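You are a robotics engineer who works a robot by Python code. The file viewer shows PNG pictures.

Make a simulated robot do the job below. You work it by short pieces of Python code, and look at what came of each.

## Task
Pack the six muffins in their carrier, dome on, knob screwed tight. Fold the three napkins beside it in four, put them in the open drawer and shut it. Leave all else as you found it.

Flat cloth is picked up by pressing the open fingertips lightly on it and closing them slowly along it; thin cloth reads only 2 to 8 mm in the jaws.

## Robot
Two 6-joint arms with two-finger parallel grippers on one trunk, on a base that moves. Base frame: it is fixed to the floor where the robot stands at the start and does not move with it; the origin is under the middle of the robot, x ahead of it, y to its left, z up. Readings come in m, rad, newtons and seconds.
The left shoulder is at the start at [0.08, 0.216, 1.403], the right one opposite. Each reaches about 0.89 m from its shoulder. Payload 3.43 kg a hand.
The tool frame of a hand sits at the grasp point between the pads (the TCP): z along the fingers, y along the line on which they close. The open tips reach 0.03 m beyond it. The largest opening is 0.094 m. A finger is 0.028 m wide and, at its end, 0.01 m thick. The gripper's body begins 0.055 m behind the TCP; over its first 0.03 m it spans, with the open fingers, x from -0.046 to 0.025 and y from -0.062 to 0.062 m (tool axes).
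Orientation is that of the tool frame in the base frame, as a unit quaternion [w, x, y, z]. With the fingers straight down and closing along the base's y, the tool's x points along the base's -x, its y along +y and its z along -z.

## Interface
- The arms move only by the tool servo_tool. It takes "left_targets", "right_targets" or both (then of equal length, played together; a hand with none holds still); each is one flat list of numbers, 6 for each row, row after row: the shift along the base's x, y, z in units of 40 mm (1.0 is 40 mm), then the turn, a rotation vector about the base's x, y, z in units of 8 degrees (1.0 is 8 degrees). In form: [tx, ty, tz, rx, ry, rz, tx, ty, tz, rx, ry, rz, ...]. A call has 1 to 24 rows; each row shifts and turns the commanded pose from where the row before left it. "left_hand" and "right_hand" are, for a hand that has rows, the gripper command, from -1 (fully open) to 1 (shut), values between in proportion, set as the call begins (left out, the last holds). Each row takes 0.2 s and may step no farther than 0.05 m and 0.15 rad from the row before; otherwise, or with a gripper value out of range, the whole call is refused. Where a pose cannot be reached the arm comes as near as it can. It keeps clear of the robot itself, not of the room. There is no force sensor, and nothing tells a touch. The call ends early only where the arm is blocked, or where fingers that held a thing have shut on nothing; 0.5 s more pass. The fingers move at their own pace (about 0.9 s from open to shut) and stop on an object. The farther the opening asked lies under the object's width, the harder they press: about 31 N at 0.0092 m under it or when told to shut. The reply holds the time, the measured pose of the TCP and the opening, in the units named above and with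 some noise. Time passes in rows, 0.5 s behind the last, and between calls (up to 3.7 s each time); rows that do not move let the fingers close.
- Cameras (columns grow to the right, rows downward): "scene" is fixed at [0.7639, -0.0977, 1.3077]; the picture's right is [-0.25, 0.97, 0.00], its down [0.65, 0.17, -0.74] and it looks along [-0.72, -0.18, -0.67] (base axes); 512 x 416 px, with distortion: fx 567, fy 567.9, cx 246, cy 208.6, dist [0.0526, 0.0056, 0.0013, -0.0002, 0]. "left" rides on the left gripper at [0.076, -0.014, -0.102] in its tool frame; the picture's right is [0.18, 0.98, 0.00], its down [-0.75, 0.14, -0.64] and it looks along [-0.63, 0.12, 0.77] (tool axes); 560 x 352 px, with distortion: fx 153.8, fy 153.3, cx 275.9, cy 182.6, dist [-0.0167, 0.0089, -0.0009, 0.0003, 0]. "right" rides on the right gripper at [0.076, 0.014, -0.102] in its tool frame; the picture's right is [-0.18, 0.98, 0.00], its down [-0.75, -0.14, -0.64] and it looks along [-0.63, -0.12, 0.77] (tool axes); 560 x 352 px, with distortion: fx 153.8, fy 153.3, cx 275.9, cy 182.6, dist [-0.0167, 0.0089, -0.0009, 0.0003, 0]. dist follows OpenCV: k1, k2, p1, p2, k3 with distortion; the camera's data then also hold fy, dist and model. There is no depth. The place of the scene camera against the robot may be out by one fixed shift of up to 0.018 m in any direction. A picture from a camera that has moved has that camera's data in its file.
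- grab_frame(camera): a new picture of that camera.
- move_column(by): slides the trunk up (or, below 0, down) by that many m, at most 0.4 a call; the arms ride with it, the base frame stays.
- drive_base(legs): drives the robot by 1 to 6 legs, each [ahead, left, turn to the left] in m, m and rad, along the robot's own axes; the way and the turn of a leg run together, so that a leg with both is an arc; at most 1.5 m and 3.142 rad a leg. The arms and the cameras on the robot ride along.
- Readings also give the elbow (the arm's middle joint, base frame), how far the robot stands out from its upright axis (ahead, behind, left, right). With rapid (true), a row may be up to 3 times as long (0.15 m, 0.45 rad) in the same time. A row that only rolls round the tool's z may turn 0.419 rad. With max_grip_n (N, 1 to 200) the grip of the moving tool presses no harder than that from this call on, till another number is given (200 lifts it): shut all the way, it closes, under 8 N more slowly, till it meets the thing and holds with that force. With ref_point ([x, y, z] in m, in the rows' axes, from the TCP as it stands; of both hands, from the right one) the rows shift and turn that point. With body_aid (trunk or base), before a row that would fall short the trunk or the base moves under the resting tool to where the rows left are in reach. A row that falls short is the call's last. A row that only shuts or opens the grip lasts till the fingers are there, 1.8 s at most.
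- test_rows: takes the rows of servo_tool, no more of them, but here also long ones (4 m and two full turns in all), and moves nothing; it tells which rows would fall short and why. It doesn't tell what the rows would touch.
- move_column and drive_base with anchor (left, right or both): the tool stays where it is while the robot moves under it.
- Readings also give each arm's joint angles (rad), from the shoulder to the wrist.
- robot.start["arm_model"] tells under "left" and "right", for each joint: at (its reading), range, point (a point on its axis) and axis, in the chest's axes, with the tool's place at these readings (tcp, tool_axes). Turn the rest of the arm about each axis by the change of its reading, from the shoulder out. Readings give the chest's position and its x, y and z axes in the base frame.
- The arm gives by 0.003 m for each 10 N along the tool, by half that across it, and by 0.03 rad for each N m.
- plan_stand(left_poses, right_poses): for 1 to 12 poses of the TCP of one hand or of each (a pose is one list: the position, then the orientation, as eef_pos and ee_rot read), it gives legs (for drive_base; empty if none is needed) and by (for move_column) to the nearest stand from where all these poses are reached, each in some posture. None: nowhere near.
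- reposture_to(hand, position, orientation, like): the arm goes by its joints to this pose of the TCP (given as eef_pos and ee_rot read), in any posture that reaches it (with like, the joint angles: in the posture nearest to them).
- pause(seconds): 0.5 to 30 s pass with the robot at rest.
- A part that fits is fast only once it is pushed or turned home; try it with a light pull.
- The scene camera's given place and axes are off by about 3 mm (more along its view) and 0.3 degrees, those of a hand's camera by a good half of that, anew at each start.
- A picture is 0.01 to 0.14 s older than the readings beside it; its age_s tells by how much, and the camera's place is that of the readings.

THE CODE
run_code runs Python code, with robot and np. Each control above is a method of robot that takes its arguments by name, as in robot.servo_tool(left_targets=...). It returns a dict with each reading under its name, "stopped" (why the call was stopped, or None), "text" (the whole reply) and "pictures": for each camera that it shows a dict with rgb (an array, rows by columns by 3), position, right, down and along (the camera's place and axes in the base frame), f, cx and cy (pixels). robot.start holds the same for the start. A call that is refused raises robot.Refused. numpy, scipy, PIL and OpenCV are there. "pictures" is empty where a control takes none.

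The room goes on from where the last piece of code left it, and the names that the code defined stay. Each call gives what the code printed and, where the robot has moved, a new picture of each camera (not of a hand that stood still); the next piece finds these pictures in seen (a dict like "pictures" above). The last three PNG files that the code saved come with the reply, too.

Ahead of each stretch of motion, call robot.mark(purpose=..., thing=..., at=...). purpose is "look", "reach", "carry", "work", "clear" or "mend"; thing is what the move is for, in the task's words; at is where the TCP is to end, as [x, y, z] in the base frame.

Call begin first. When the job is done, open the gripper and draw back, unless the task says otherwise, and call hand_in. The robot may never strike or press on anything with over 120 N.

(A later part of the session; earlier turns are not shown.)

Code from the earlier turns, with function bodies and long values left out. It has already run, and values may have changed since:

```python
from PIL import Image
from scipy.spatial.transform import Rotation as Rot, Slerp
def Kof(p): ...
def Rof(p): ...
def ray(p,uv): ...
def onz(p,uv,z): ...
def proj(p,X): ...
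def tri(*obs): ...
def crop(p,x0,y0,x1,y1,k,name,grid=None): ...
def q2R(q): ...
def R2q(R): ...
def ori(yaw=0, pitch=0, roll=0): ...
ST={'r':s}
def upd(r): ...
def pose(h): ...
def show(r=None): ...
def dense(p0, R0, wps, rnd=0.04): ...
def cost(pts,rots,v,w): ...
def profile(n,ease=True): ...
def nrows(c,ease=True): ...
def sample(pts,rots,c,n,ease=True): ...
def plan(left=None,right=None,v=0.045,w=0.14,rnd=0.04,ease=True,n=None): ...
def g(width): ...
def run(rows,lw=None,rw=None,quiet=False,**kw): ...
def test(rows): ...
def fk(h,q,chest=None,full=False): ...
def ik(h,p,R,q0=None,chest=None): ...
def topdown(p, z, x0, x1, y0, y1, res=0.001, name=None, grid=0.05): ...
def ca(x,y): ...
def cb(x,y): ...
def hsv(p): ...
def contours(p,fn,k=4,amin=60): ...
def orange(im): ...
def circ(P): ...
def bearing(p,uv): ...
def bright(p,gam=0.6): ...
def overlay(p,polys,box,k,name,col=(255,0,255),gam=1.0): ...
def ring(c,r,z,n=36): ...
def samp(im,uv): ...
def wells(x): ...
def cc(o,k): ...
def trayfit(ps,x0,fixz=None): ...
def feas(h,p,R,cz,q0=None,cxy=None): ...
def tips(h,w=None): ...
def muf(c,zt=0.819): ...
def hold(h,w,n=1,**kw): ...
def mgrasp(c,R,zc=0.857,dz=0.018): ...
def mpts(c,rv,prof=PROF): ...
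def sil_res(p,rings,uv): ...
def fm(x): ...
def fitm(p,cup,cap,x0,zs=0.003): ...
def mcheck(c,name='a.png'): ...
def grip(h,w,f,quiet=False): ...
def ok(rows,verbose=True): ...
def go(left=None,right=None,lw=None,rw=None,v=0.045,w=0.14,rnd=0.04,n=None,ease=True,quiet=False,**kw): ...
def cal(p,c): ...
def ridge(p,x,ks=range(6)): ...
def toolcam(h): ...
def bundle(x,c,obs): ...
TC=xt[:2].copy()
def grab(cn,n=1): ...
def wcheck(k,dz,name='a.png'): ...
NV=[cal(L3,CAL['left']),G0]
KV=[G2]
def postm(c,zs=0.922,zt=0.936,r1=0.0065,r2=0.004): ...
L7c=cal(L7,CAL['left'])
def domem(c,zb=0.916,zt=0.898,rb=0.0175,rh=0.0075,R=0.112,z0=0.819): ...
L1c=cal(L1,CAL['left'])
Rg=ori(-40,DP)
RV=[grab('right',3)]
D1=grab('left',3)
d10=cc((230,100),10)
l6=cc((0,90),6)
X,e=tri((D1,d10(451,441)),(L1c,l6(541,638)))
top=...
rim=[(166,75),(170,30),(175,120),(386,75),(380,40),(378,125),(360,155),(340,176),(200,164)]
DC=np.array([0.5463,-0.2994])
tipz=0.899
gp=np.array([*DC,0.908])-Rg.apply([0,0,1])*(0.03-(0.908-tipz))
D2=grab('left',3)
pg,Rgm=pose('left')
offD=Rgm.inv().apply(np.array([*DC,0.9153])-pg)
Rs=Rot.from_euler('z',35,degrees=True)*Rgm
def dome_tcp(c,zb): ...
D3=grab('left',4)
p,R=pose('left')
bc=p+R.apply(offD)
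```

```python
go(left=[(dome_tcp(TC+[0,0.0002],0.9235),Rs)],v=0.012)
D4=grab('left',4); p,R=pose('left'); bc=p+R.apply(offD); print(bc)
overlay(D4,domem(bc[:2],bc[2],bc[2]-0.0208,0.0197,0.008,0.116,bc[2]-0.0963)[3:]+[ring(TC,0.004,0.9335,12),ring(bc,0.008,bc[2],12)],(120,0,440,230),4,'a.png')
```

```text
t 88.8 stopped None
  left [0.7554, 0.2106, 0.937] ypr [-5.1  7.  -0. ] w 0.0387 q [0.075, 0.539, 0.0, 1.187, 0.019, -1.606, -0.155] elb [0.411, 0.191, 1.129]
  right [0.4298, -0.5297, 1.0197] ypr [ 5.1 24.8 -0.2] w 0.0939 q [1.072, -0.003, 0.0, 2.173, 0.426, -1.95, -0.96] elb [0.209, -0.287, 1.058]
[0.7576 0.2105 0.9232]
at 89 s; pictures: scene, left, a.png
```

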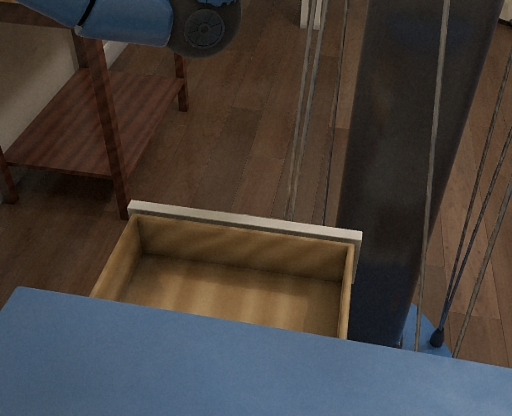

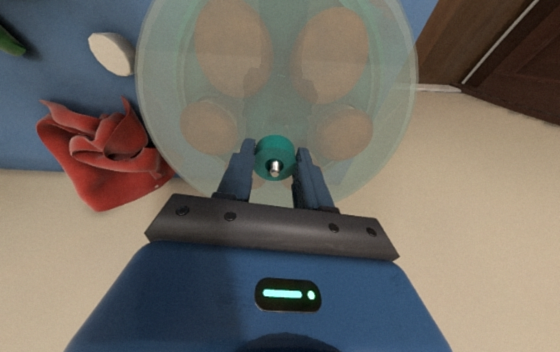

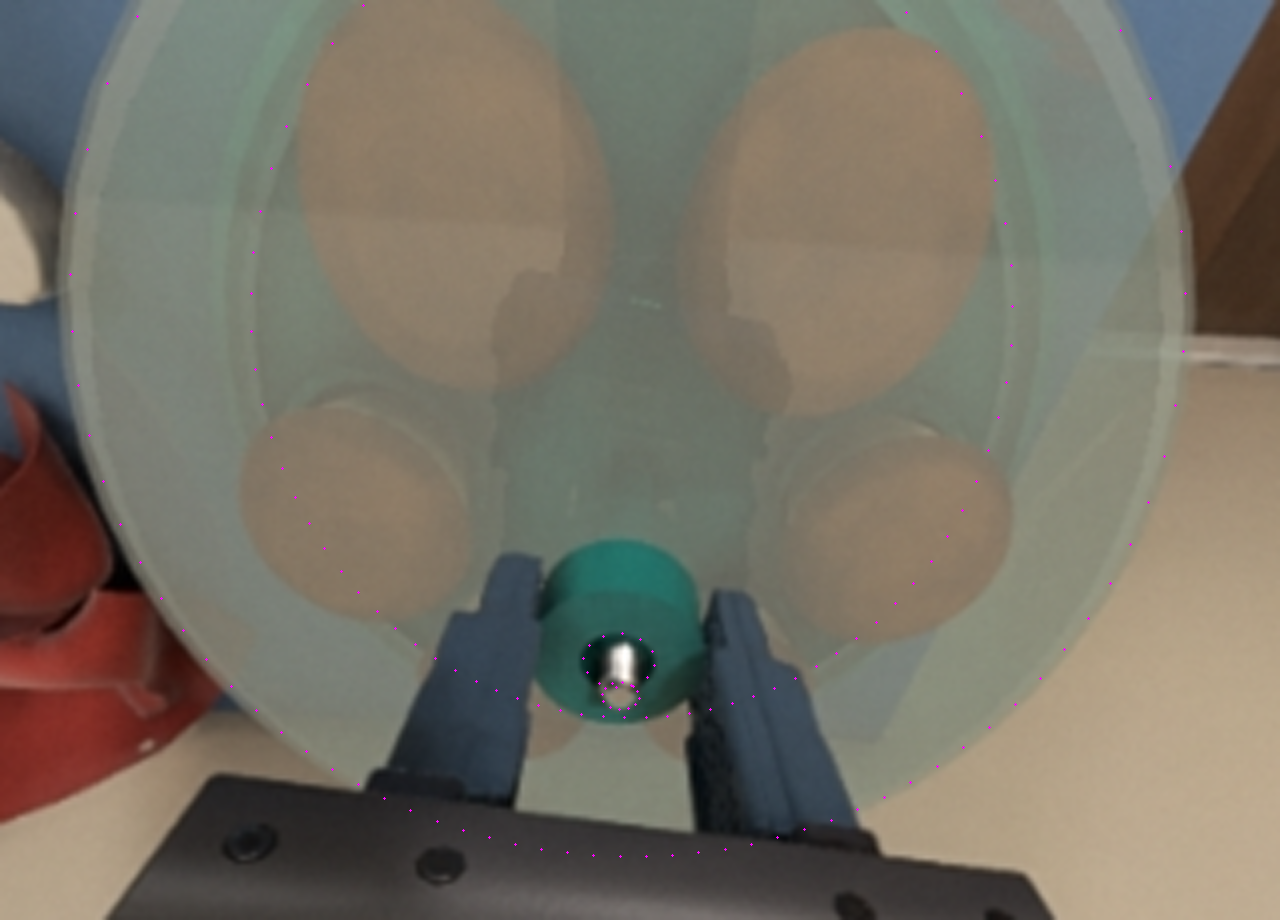

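```python
go(left=[(dome_tcp(TC,0.919),Rs)],v=0.005)
p,R=pose('left'); print(p+R.apply(offD))
D5=grab('left',2)
hold('left',0.056,1)
D6=grab('left',3)
def white(im):
    h=hsv(im); return (h[...,1]<70)&(h[...,2]>165)&(im[...,0].astype(int)>im[...,2])
for nm,p_,uv in(('KV',KV[0],(135,38)),('D6',D6,(112,55)),('L7',L7c,(140,156)),('L3',NV[0],(274,113))):
    for c_ in contours(p_,white,amin=20):
        if np.linalg.norm(c_.mean(0)-uv)<15: print(nm,[np.round(circ(onz(p_,c_,z)),4) for z in(0.836,0.840,0.844)])
a=crop(KV[0],80,0,200,100,6,'a.png');b=crop(D6,70,10,160,110,6,'a.png');c_=crop(D6,225,110,325,210,6,'a.png')
Image.fromarray(np.hstack([a,b,c_])).save('a.png')
```

```text
t 89.4 stopped None
  left [0.7556, 0.2107, 0.9361] ypr [-5.   7.  -0.2] w 0.0387 q [0.075, 0.545, 0.0, 1.171, 0.021, -1.597, -0.157] elb [0.413, 0.191, 1.13]
  right [0.4285, -0.53, 1.02] ypr [ 5.1 24.8 -0.2] w 0.0939 q [1.072, -0.003, 0.0, 2.171, 0.426, -1.95, -0.96] elb [0.209, -0.287, 1.058]
[0.7578 0.2105 0.9223]
t 90.1 stopped None
  left [0.7575, 0.2123, 0.9332] ypr [-5.1  6.9 -0. ] w 0.0555 q [0.077, 0.545, 0.0, 1.166, 0.021, -1.592, -0.159] elb [0.413, 0.191, 1.13]
  right [0.4303, -0.5293, 1.0196] ypr [ 5.1 24.8 -0.2] w 0.0939 q [1.072, -0.003, 0.0, 2.173, 0.426, -1.95, -0.96] elb [0.209, -0.287, 1.058]
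KV [array([0.7106, 0.0392, 0.015 , 0.0003]), array([0.7082, 0.0422, 0.0144, 0.0003]), array([0.7058, 0.0451, 0.0138, 0.0003])]
D6 [array([0.7091, 0.0385, 0.0147, 0.0003]), array([0.7083, 0.0421, 0.0144, 0.0003]), array([0.7075, 0.0457, 0.014 , 0.0003])]
L7 [array([0.7075, 0.0372, 0.0142, 0.0004]), array([0.7086, 0.0444, 0.0139, 0.0004]), array([0.7096, 0.0517, 0.0135, 0.0004])]
L3 [array([0.7093, 0.0415, 0.0155, 0.0005]), array([0.7062, 0.0414, 0.0153, 0.0005]), array([0.7031, 0.0412, 0.0151, 0.0005])]
at 90 s; pictures: scene, left, a.png
```

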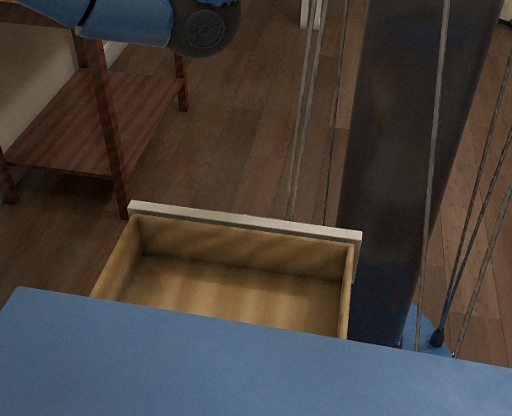

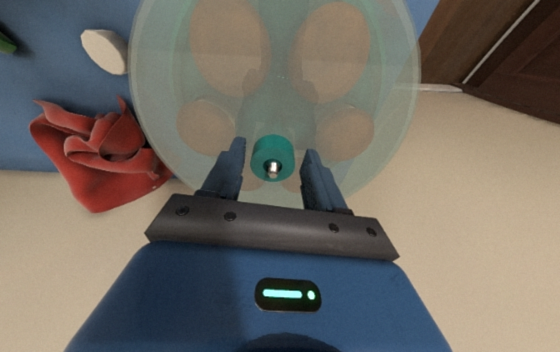

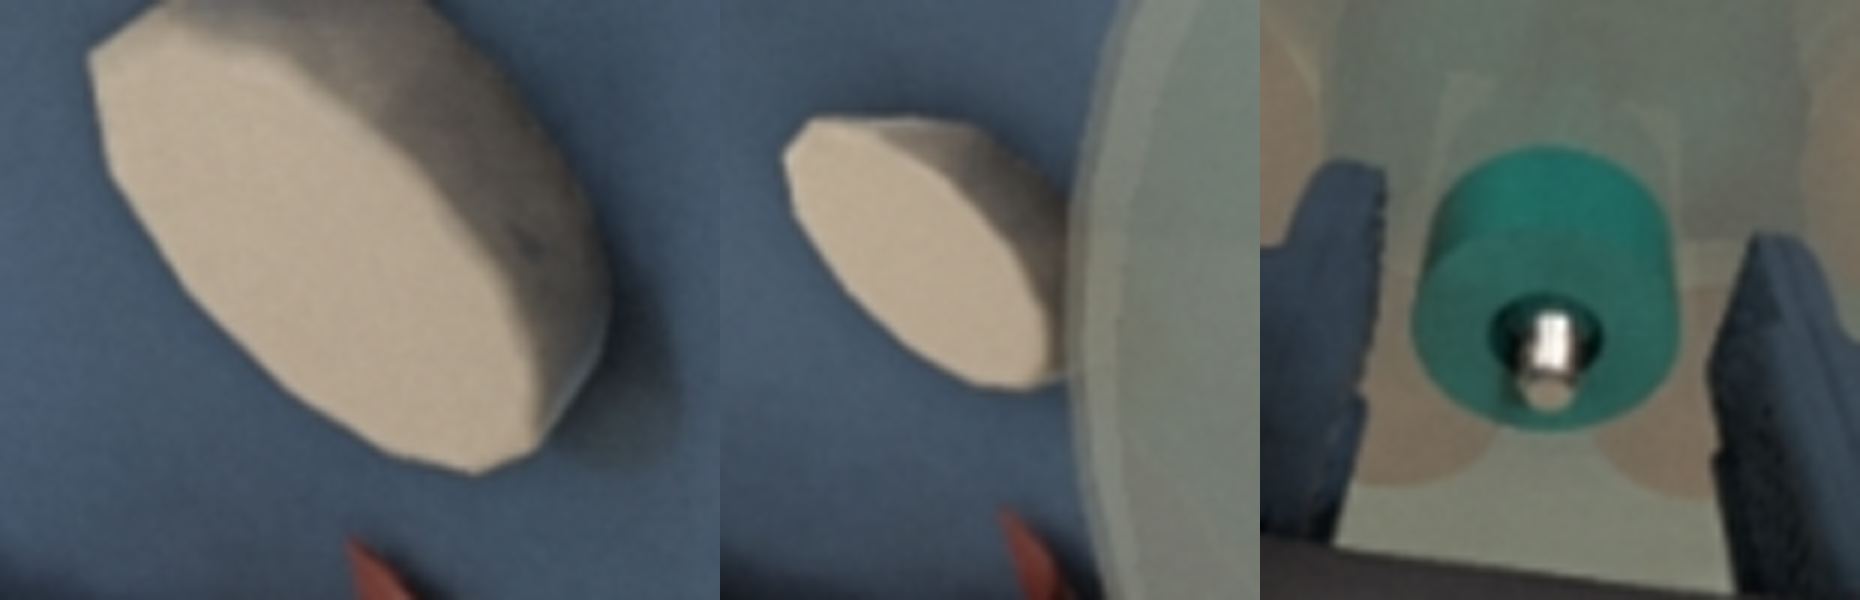

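```python
k6=cc((80,0),6)
V=onz(KV[0],[k6(*u) for u in[(88,55),(110,175),(190,295),(290,395),(385,452),(478,473),(535,447)]],0.839)
f=circ(V); print(f, np.degrees(np.arctan2(V[:,1]-f[1],V[:,0]-f[0]))%30)
KC=np.array([0.7086,0.0414])
for z in(0.817,0.819,0.821): print(z,np.linalg.norm(onz(KV[0],[k6(*u) for u in[(540,120),(590,205),(610,290),(490,50)]],z)[:,:2]-KC,axis=1))
print('post tip',onz(D6,cc((225,110),6)(1547-1260,391),0.9335),'boss',onz(D6,cc((225,110),6)(1547-1260,334),0.9223))
```

```text
(np.float64(0.7091022140053674), np.float64(0.04180326508000631), np.float64(0.015778841209123505), np.float64(0.00013371292113936273)) [13.9983 17.2599 16.8333 16.6124 14.5264 18.3448 20.2857]
0.817 [0.014  0.0146 0.0152 0.0146]
0.819 [0.0153 0.0157 0.0158 0.0158]
0.821 [0.0166 0.0169 0.0165 0.0171]
post tip [0.7584 0.2109 0.9335] boss [0.7576 0.2104 0.9223]
at 90 s; pictures: none, as the robot has not moved
```

```python
ZT=0.819
p,R=pose('left'); Rk=ori(61.5,0); kp=np.array([*KC,ZT+0.0035+0.03])
robot.mark(purpose='reach',thing='knob',at=kp.round(3).tolist())
go(left=[(p+[-0.004,0,0.06],ori(0,5)),([0.712,0.06,0.975],ori(52,0)),(kp+[0,0,0.07],Rk),(kp+[0,0,0.03],Rk)],lw=0.05,rnd=0.03)
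K1=grab('left',3)
for c_ in contours(K1,white,amin=20):
    if np.linalg.norm(c_.mean(0)-[276,140])<20: print([np.round(circ(onz(K1,c_,z)),4) for z in(0.837,0.839,0.841)])
overlay(K1,[ring(KC,0.0153,0.839,24),ring(KC,0.0153,ZT,24)],(200,80,360,200),6,'a.png')
```

```text
t 93.0 stopped None
  left [0.7074, 0.04, 0.8831] ypr [61.3  0.1 -0.1] w 0.0496 q [-0.253, 0.522, 0.0, 1.049, -0.002, -1.573, 1.328] elb [0.4, 0.121, 1.125]
  right [0.4296, -0.5299, 1.0197] ypr [ 5.1 24.8 -0.2] w 0.0939 q [1.072, -0.003, 0.0, 2.173, 0.426, -1.95, -0.96] elb [0.209, -0.287, 1.058]
[array([0.715 , 0.0446, 0.0091, 0.0036]), array([0.7145, 0.0435, 0.009 , 0.0035]), array([0.7141, 0.0425, 0.0089, 0.0035])]
[array([0.7101, 0.0329, 0.005 , 0.0015]), array([0.7097, 0.032 , 0.005 , 0.0015]), array([0.7093, 0.0311, 0.0049, 0.0015])]
at 93 s; pictures: scene, left, a.png
```

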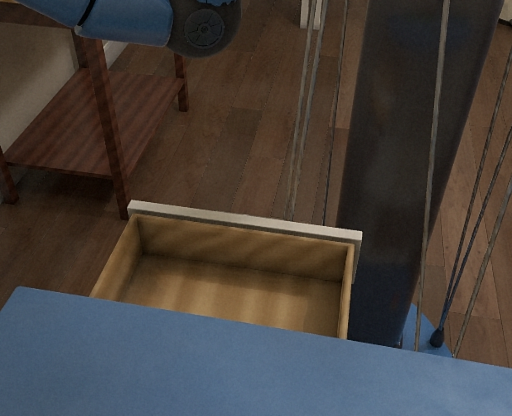

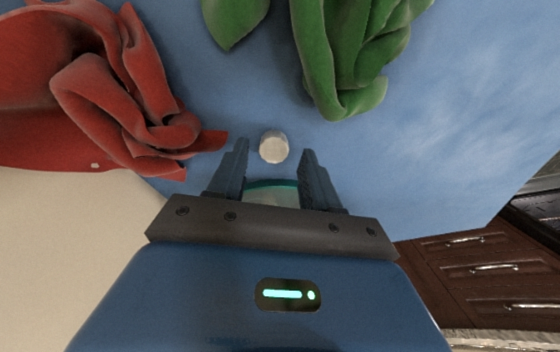

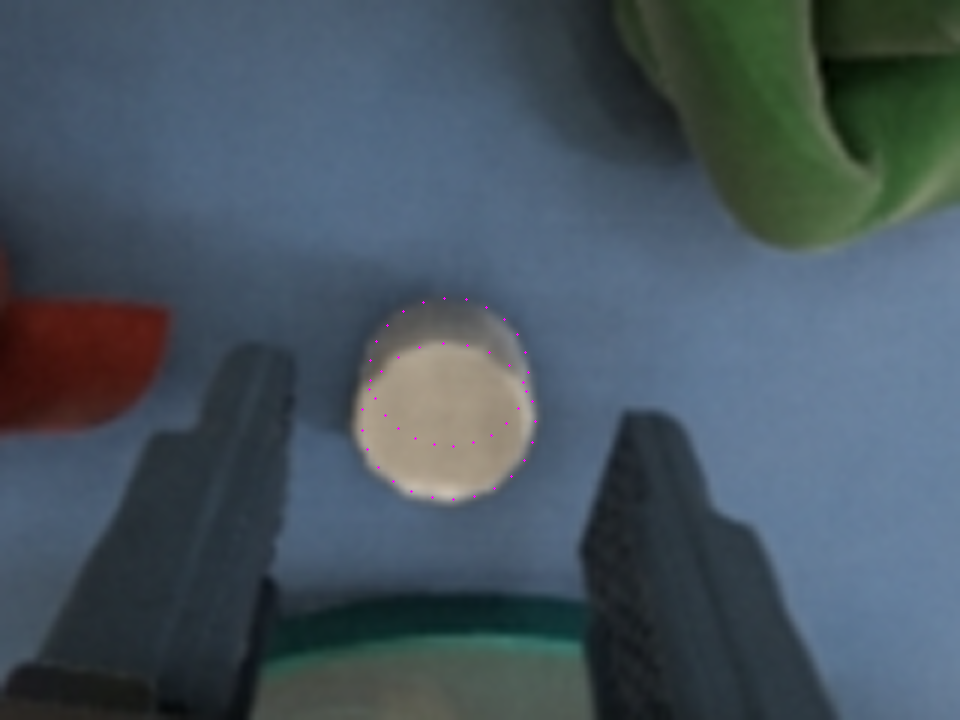

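```python
NV.append(K1)
KC=np.array([0.7093,0.0413]); kp=np.array([*KC,ZT+0.0035+0.03])
go(left=[(kp,Rk)],v=0.02)
grip('left',0.0,31)
K2=grab('left',4); pg,Rgm=pose('left'); print(pg)
overlay(K2,[ring(pg,0.0153,0.839,24),ring(pg,0.0153,ZT,24)],(235,120,315,195),10,'a.png')
```

```text
t 93.8 stopped None
  left [0.7093, 0.0414, 0.8518] ypr [61.3 -0.   0. ] w 0.0496 q [-0.25, 0.55, 0.0, 0.904, 0.0, -1.454, 1.325] elb [0.408, 0.12, 1.131]
  right [0.4297, -0.5299, 1.0197] ypr [ 5.1 24.8 -0.2] w 0.0939 q [1.072, -0.003, 0.0, 2.173, 0.426, -1.95, -0.96] elb [0.209, -0.287, 1.058]
width 0.0307
[0.7093 0.0412 0.8525]
at 95 s; pictures: scene, left, a.png
```

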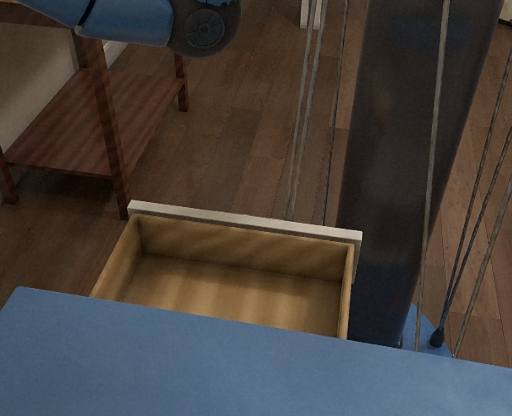

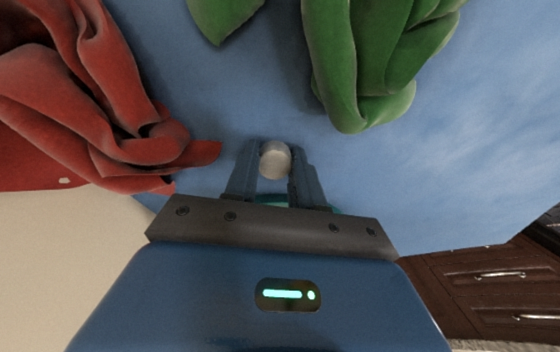

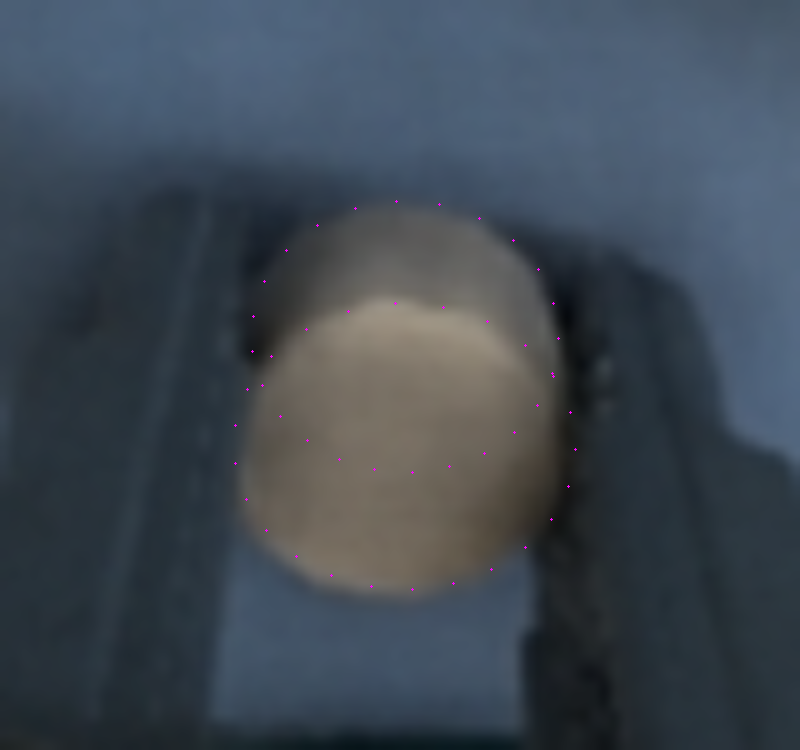

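```python
PT=np.array([0.7584,0.2110])
def tipcorner(pt,R): 
    # TCP pose so that the lowest tip edge centre is at pt
    sx=0.014 if R.apply([1,0,0])[2]<-0.02 else (-0.014 if R.apply([1,0,0])[2]>0.02 else 0)
    return np.array(pt)-R.apply([sx,0,0.03])
Rst=ori(42,35); cp=np.array([*(TC+0.088*np.array([-0.57,-0.82])),0.9015]); sp=tipcorner(cp,Rst); print(sp)
Y0=161.3
robot.mark(purpose='carry',thing='knob',at=[0.758,0.211,0.967])
L=[(pg+[0,0,0.10],ori(80,0)),([0.725,0.095,0.99],ori(105,0)),([*PT,0.99],ori(150,0)),([*PT,0.975],ori(Y0,0))]
Rr=[([0.52,-0.25,1.0],ori(20,30)),(sp+[-0.03,-0.04,0.04],Rst),(sp+[0,0,0.012],Rst)]
rows=plan(left=L,right=Rr,rnd=0.035); print(ok(rows))
for i in range(0,len(rows['left'])+1,2):
    print(i,(pg+rows['left'][:i,:3].sum(0)*0.04).round(3),(pose('right')[0]+rows['right'][:i,:3].sum(0)*0.04).round(3))
```

```text
[0.7041 0.1351 0.9341]
True
0 [0.709 0.041 0.852] [ 0.43 -0.53  1.02]
2 [0.709 0.041 0.904] [ 0.451 -0.464  1.015]
4 [0.712 0.051 0.955] [ 0.478 -0.381  1.009]
6 [0.719 0.073 0.975] [ 0.504 -0.299  1.003]
8 [0.727 0.1   0.987] [ 0.534 -0.218  0.998]
10 [0.735 0.13  0.99 ] [ 0.57  -0.139  0.992]
12 [0.744 0.161 0.99 ] [ 0.605 -0.059  0.986]
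14 [0.753 0.191 0.99 ] [0.64 0.02 0.98]
16 [0.758 0.211 0.984] [0.677 0.098 0.97 ]
18 [0.758 0.211 0.975] [0.704 0.135 0.946]
at 95 s; pictures: scene
```

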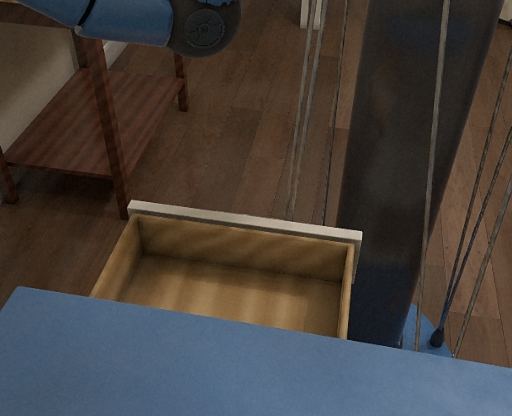

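```python
Rst=ori(45,45); cp=np.array([*(TC+0.096*np.array([-0.6,-0.8])),0.9015]); sp=tipcorner(cp,Rst); print(sp)
Rr=[([0.52,-0.25,1.0],ori(20,32)),(sp+[-0.03,-0.04,0.035],Rst),(sp+[0,0,0.008],Rst)]
go(left=L,right=Rr,rnd=0.035,rw=0.05)
K3=grab('left',4); K4=grab('right',4); RV.append(K4); p,R=pose('left')
a=overlay(K3,[ring(p,0.0153,p[2]-0.0135,24),ring(PT,0.0197,0.9223,24),ring(PT,0.004,0.9335,12)],(235,110,315,195),8,None)
b=overlay(K4,[ring(p,0.0153,p[2]-0.0335,24),ring(PT,0.0197,0.9223,24),ring(PT,0.004,0.9335,12)],(235,135,335,220),8,None)
Image.fromarray(np.hstack([a,b])).save('a.png')
```

```text
[0.6929 0.1263 0.9326]
t 98.9 stopped None
  left [0.7592, 0.2117, 0.9747] ypr [161.2  -0.1  -0. ] w 0.0304 q [0.068, 0.642, 0.0, 1.129, 0.0, -1.77, 2.749] elb [0.441, 0.191, 1.153]
  right [0.6923, 0.1263, 0.9407] ypr [44.9 45.2  0.4] w 0.0499 q [-0.614, 0.372, 0.0, 1.281, 0.168, -0.88, -0.23] elb [0.328, -0.161, 1.096]
at 99 s; pictures: scene, right, left, a.png
```

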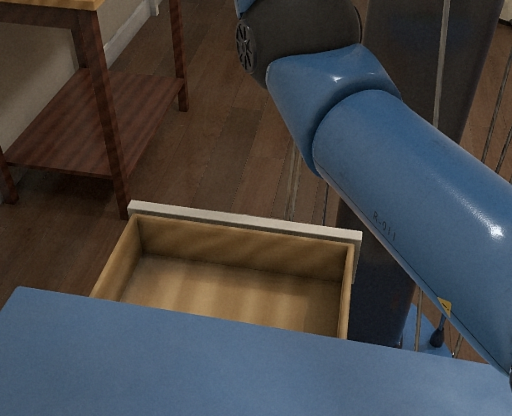

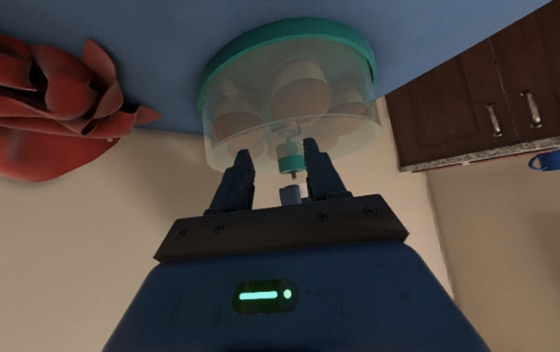

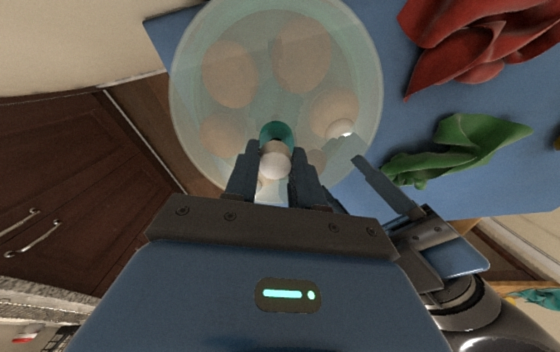

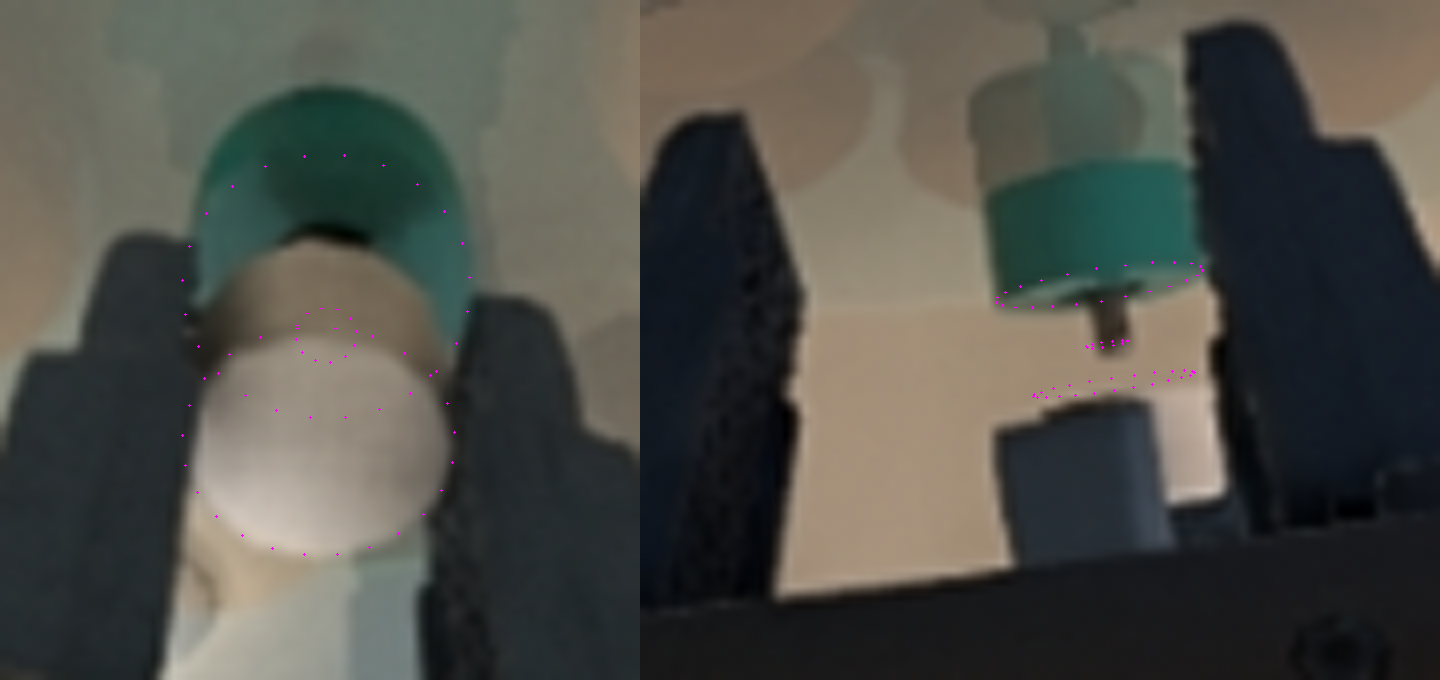

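```python
robot.mark(purpose='work',thing='knob',at=[0.758,0.211,0.956])
go(left=[([*PT,0.9645],ori(Y0,0))],right=[(sp+[0,0,-0.002],Rst)],v=0.005)
def side(name='a.png',extra=None):
    K=grab('right',4); Kl=grab('left',2); p,R=pose('left')
    b=overlay(K,[ring(PT,0.0197,0.9223,24)],(255,135,335,215),9,None,gam=0.7)
    a=overlay(Kl,[],(155,0,395,240),3,None)
    Image.fromarray(np.hstack([a,b])).save(name); return K,Kl
K5=side()
```

```text
t 99.9 stopped None
  left [0.7579, 0.211, 0.9658] ypr [161.1  -0.2  -0.2] w 0.0304 q [0.068, 0.637, 0.0, 1.112, 0.0, -1.744, 2.749] elb [0.439, 0.191, 1.151]
  right [0.6936, 0.1262, 0.9339] ypr [45.2 45.3 -0.1] w 0.0496 q [-0.616, 0.377, 0.0, 1.25, 0.166, -0.85, -0.236] elb [0.329, -0.16, 1.097]
at 100 s; pictures: scene, right, left, a.png
```

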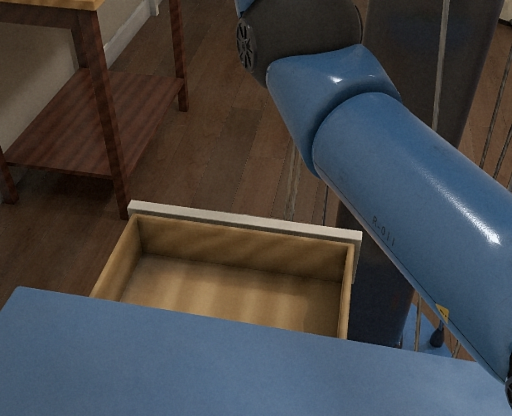

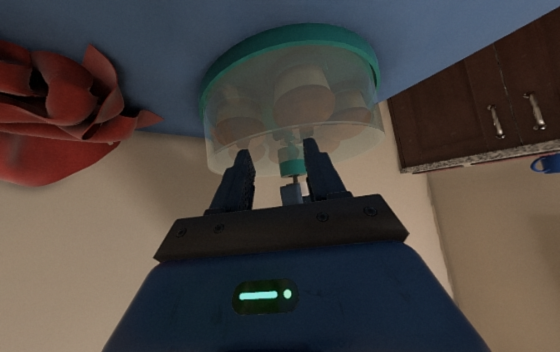

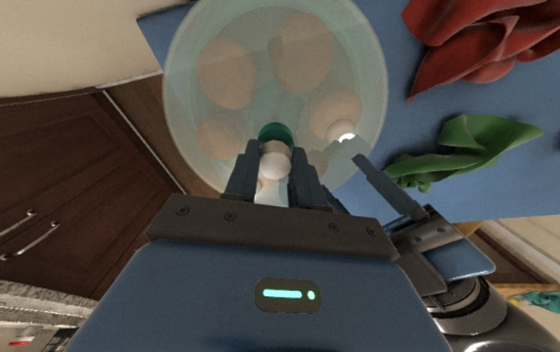

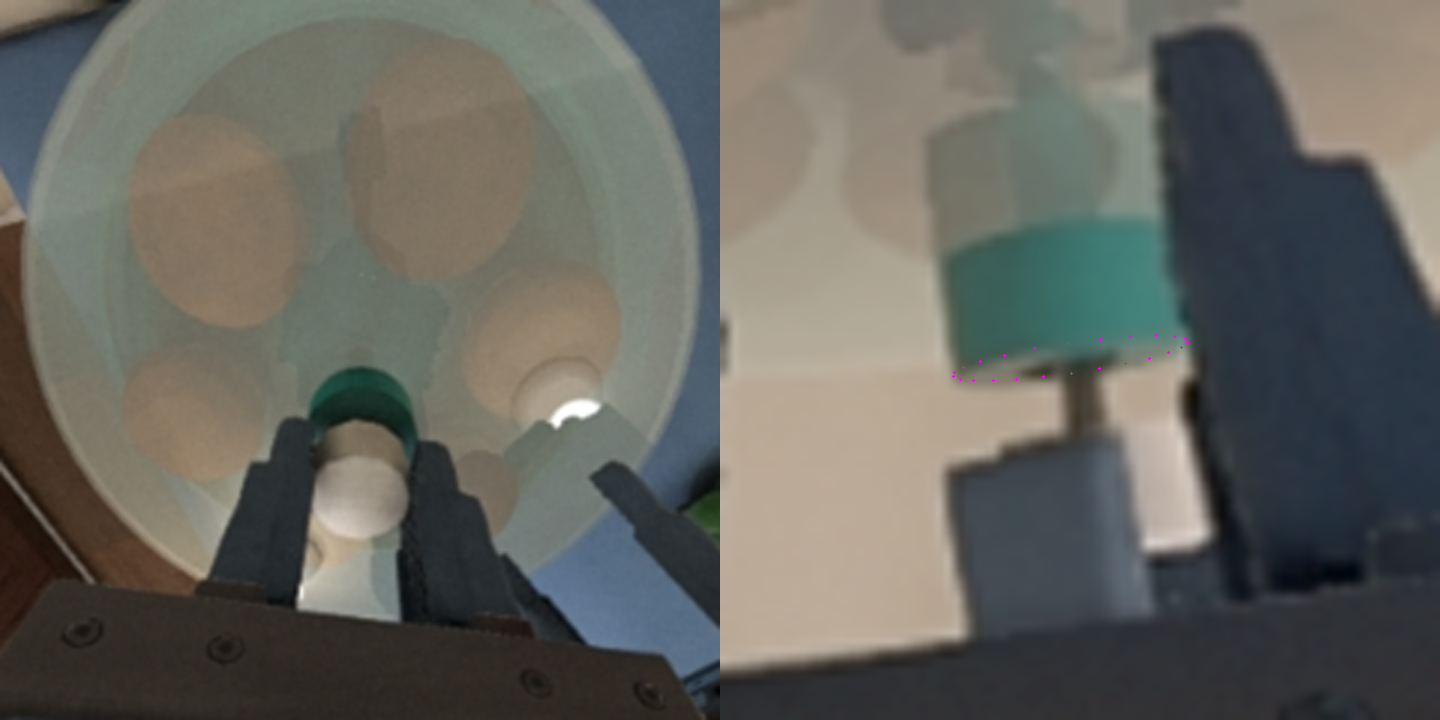

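```python
def roll(ang,step=0.3,dz=0,h='left',**kw):
    n=int(np.ceil(abs(ang)/(step if dz==0 else 0.14))); rows=np.zeros((n,6)); rows[:,5]=ang/n/np.radians(8); rows[:,2]=dz/n/0.04
    q0=ST['r'][h+'_joint angles'][6]
    r=run({h:rows},quiet=True,**kw)
    print('pos',r[h+'_eef_pos'],'q6',r[h+'_joint angles'][6],'lag',round(r[h+'_joint angles'][6]-q0-ang,4),'w',r[h+'_width'],'right',r['right_eef_pos'],r['stopped']); return r
roll(-0.42,dz=-0.001)
roll(-2.4)
K5=side()
```

```text
pos [0.7581, 0.2108, 0.9636] q6 2.332 lag 0.003 w 0.0304 right [0.6936, 0.1262, 0.9339] None
pos [0.7577, 0.2107, 0.9644] q6 -0.065 lag 0.003 w 0.0304 right [0.6936, 0.1262, 0.9339] None
at 103 s; pictures: scene, left, a.png
```

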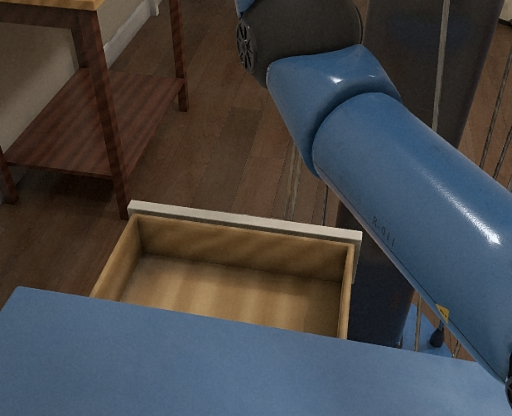

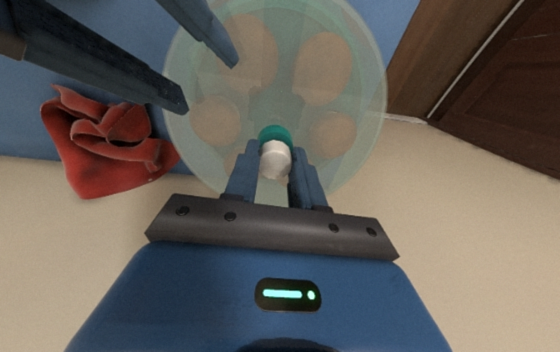

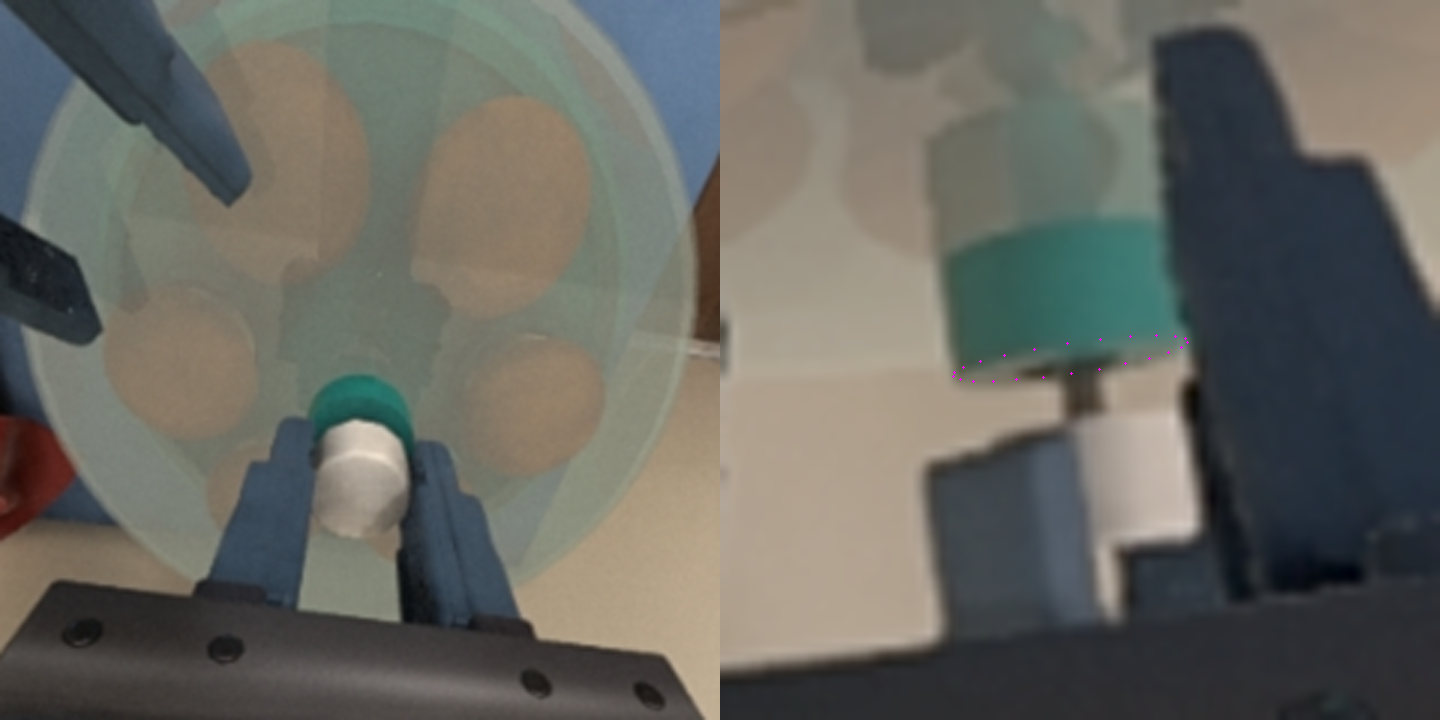

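```python
roll(-0.42,dz=-0.002)
roll(-2.42)
K6=side()
print(ST['r']['text'])
```

```text
pos [0.7573, 0.211, 0.962] q6 -0.485 lag 0.0 w 0.0304 right [0.6936, 0.1262, 0.934] None
pos [0.758, 0.2112, 0.962] q6 -2.908 lag -0.003 w 0.0304 right [0.6936, 0.1262, 0.934] None
time_s: 106.3
left_eef_pos: [0.758, 0.2112, 0.962]
left_ee_rot: [-0.003, 0.989, 0.147, 0.002]
left_width: 0.0304
left_joint angles: [0.066, 0.635, 0.0, 1.105, -0.005, -1.735, -2.908]
left_elbow: [0.438, 0.19, 1.151]
right_eef_pos: [0.6936, 0.1262, 0.934]
right_ee_rot: [0.355, -0.354, 0.853, 0.147]
right_width: 0.0496
right_joint angles: [-0.616, 0.375, 0.0, 1.253, 0.166, -0.853, -0.236]
right_elbow: [0.329, -0.16, 1.097]
left joints allow a turn about the tool's z of: [0.0, -5.76]
trunk travel left (down, up): [-0.752, 0.088]
robot x, y, heading: [0.1133, -0.0414, -0.001]
stands out: [0.74, 0.39, 0.35, 0.35]
chest position: [0.1133, -0.0398, 1.4205]
chest axes: [[1.0, -0.0048, -0.0001], [0.0048, 1.0, 0.0], [0.0001, 0.0, 1.0]]
at 106 s; pictures: scene, left, a.png
```

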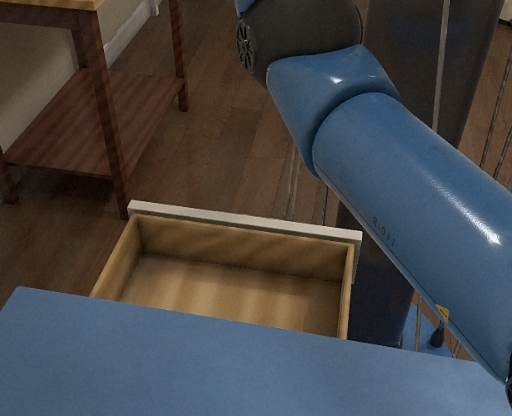

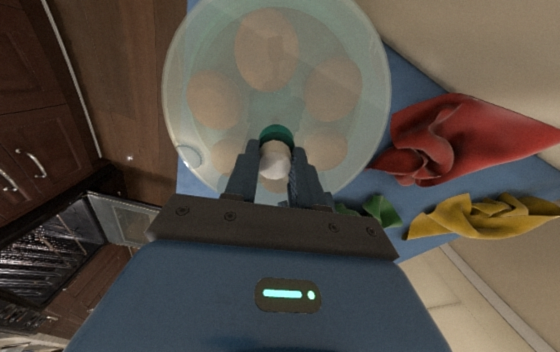

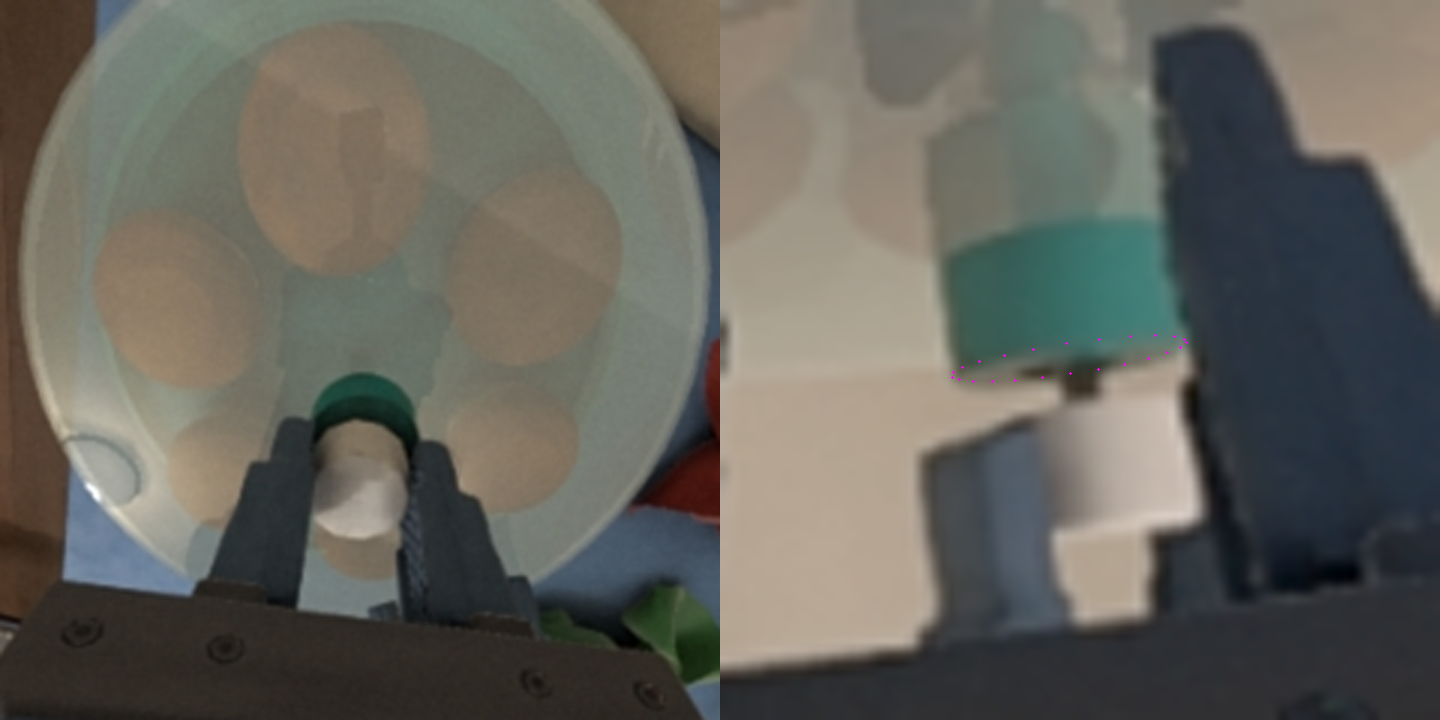

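```python
NV.append(K6[1])
hold('left',0.044,1,quiet=True)
roll(np.radians(330),step=0.41)
K7=side()
```

```text
pos [0.7581, 0.2107, 0.961] q6 2.852 lag 0.0004 w 0.0434 right [0.6936, 0.1262, 0.9339] None
at 111 s; pictures: scene, left, a.png
```

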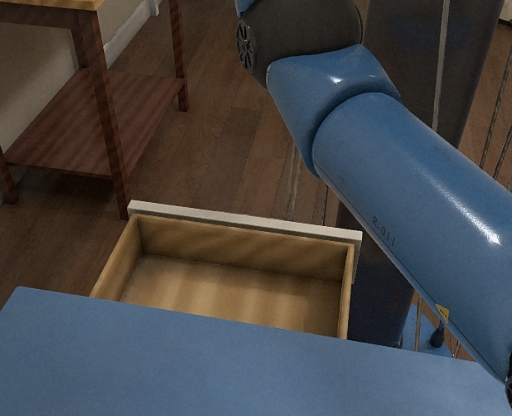

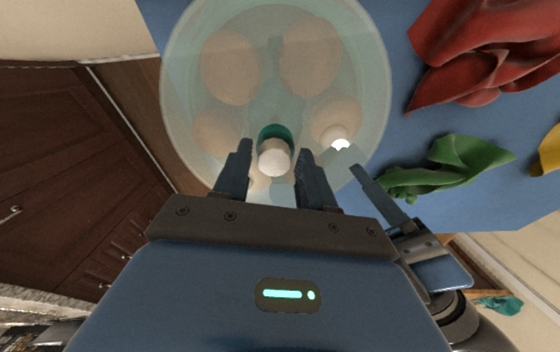

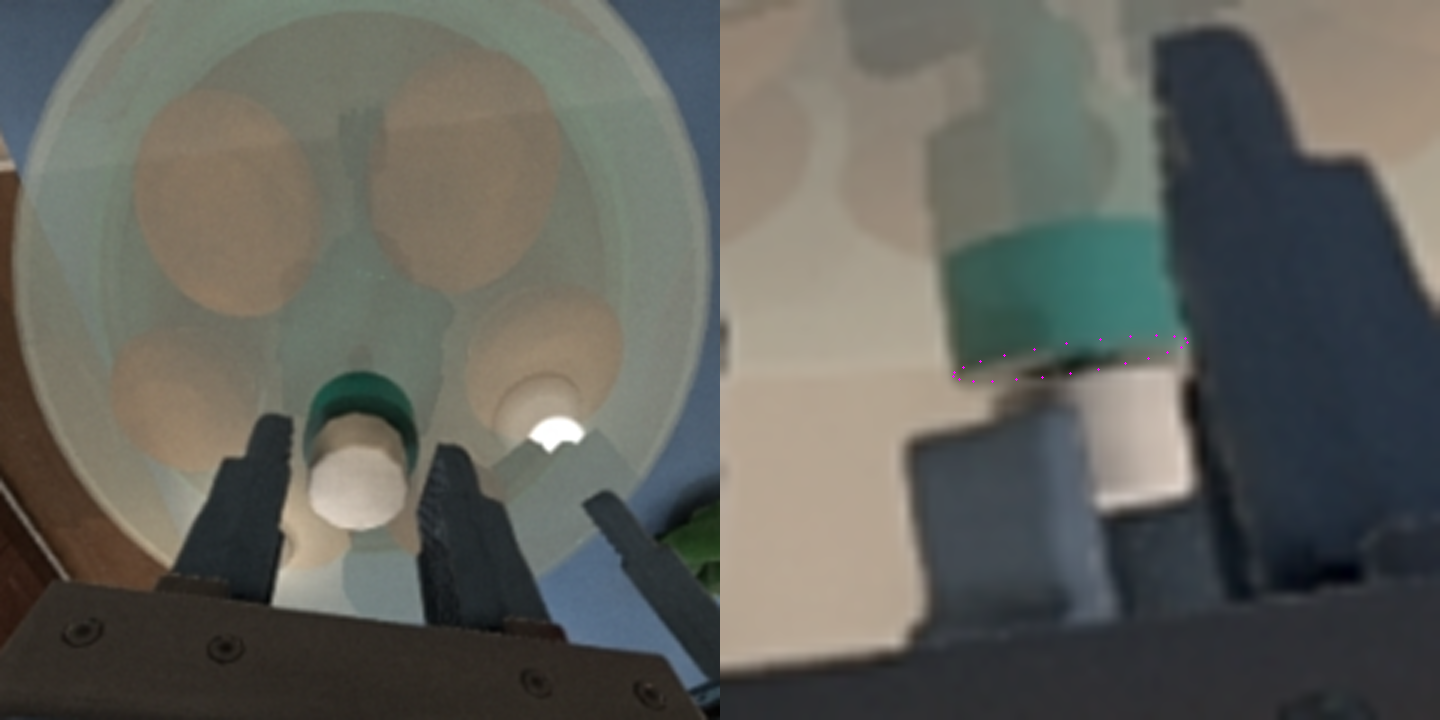

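```python
def shift(h,d,n=1,**kw):
    rows=np.zeros((n,6)); rows[:,:3]=np.array(d)/n/0.04
    r=run({h:rows},quiet=True,**kw); print(h,r[h+'_eef_pos'],'w',r[h+'_width'],r['stopped']); return r
shift('left',[0,0,-0.003])
grip('left',0.0,31)
roll(-0.42,dz=-0.002)
roll(-2.45)
K8=side()
```

```text
left [0.7576, 0.2116, 0.9577] w 0.0434 None
width 0.0307
pos [0.7579, 0.2114, 0.9585] q6 2.428 lag -0.002 w 0.0307 right [0.6935, 0.1262, 0.9339] None
pos [0.7586, 0.2113, 0.958] q6 -0.019 lag 0.003 w 0.0307 right [0.6935, 0.1262, 0.9339] None
at 116 s; pictures: scene, left, a.png
```

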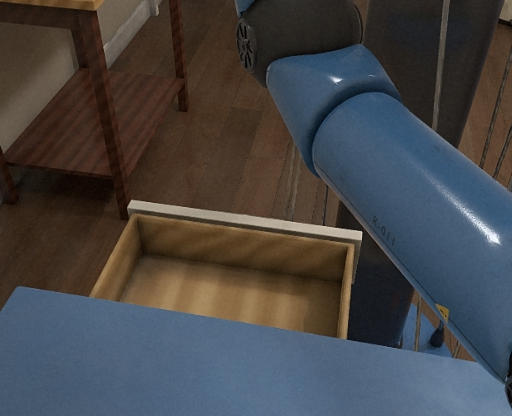

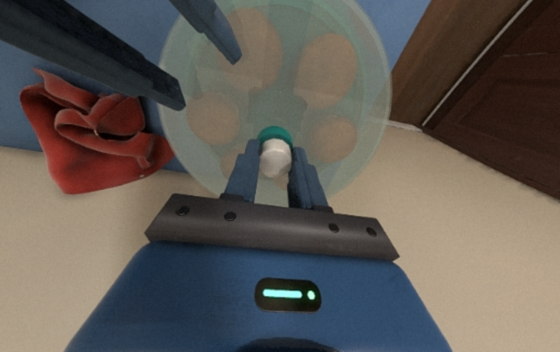

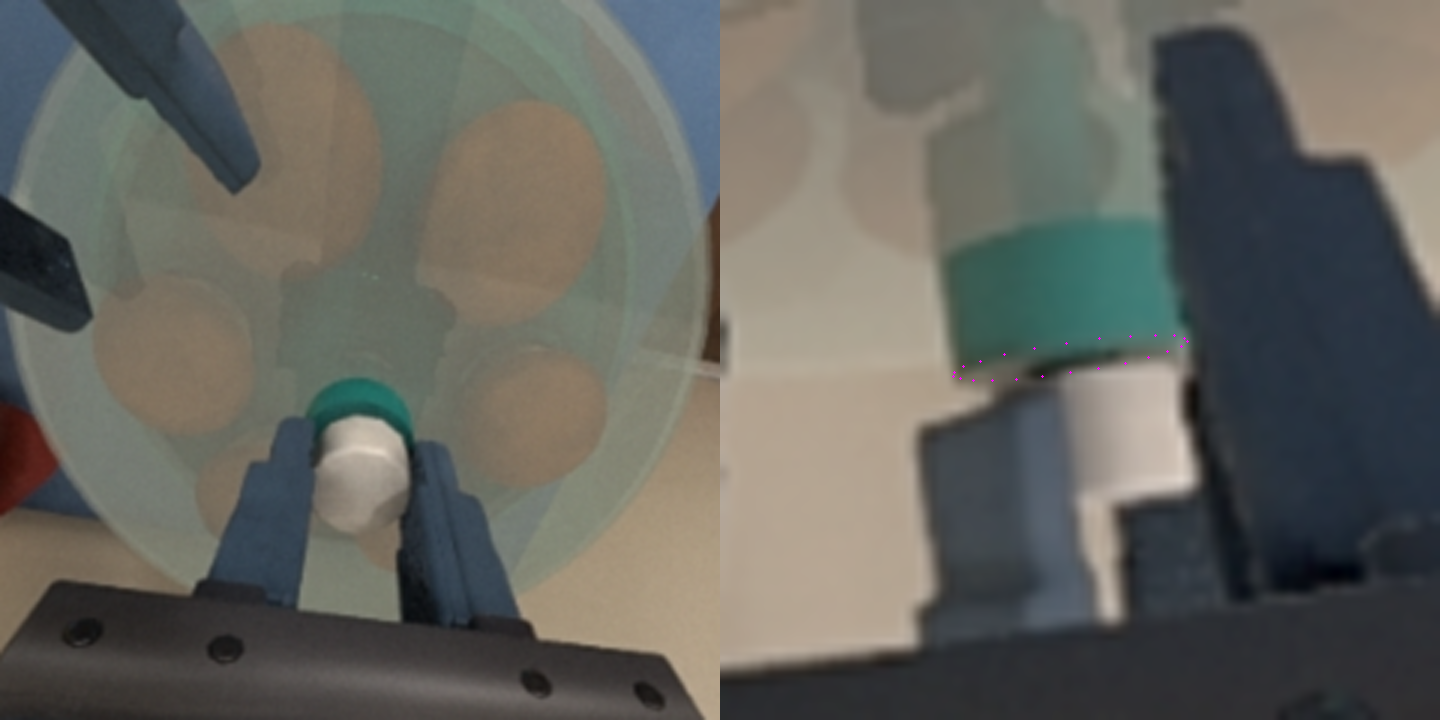

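```python
roll(-2.88)
K9=side()
a=[crop(k[0],275,160,320,200,12,'b.png') for k in(K7,K8,K9)]; Image.fromarray(np.hstack(a)).save('b.png')
```

```text
pos [0.7579, 0.211, 0.9574] q6 -2.901 lag -0.002 w 0.0307 right [0.6935, 0.1262, 0.9339] None
at 118 s; pictures: scene, left, a.png, b.png
```

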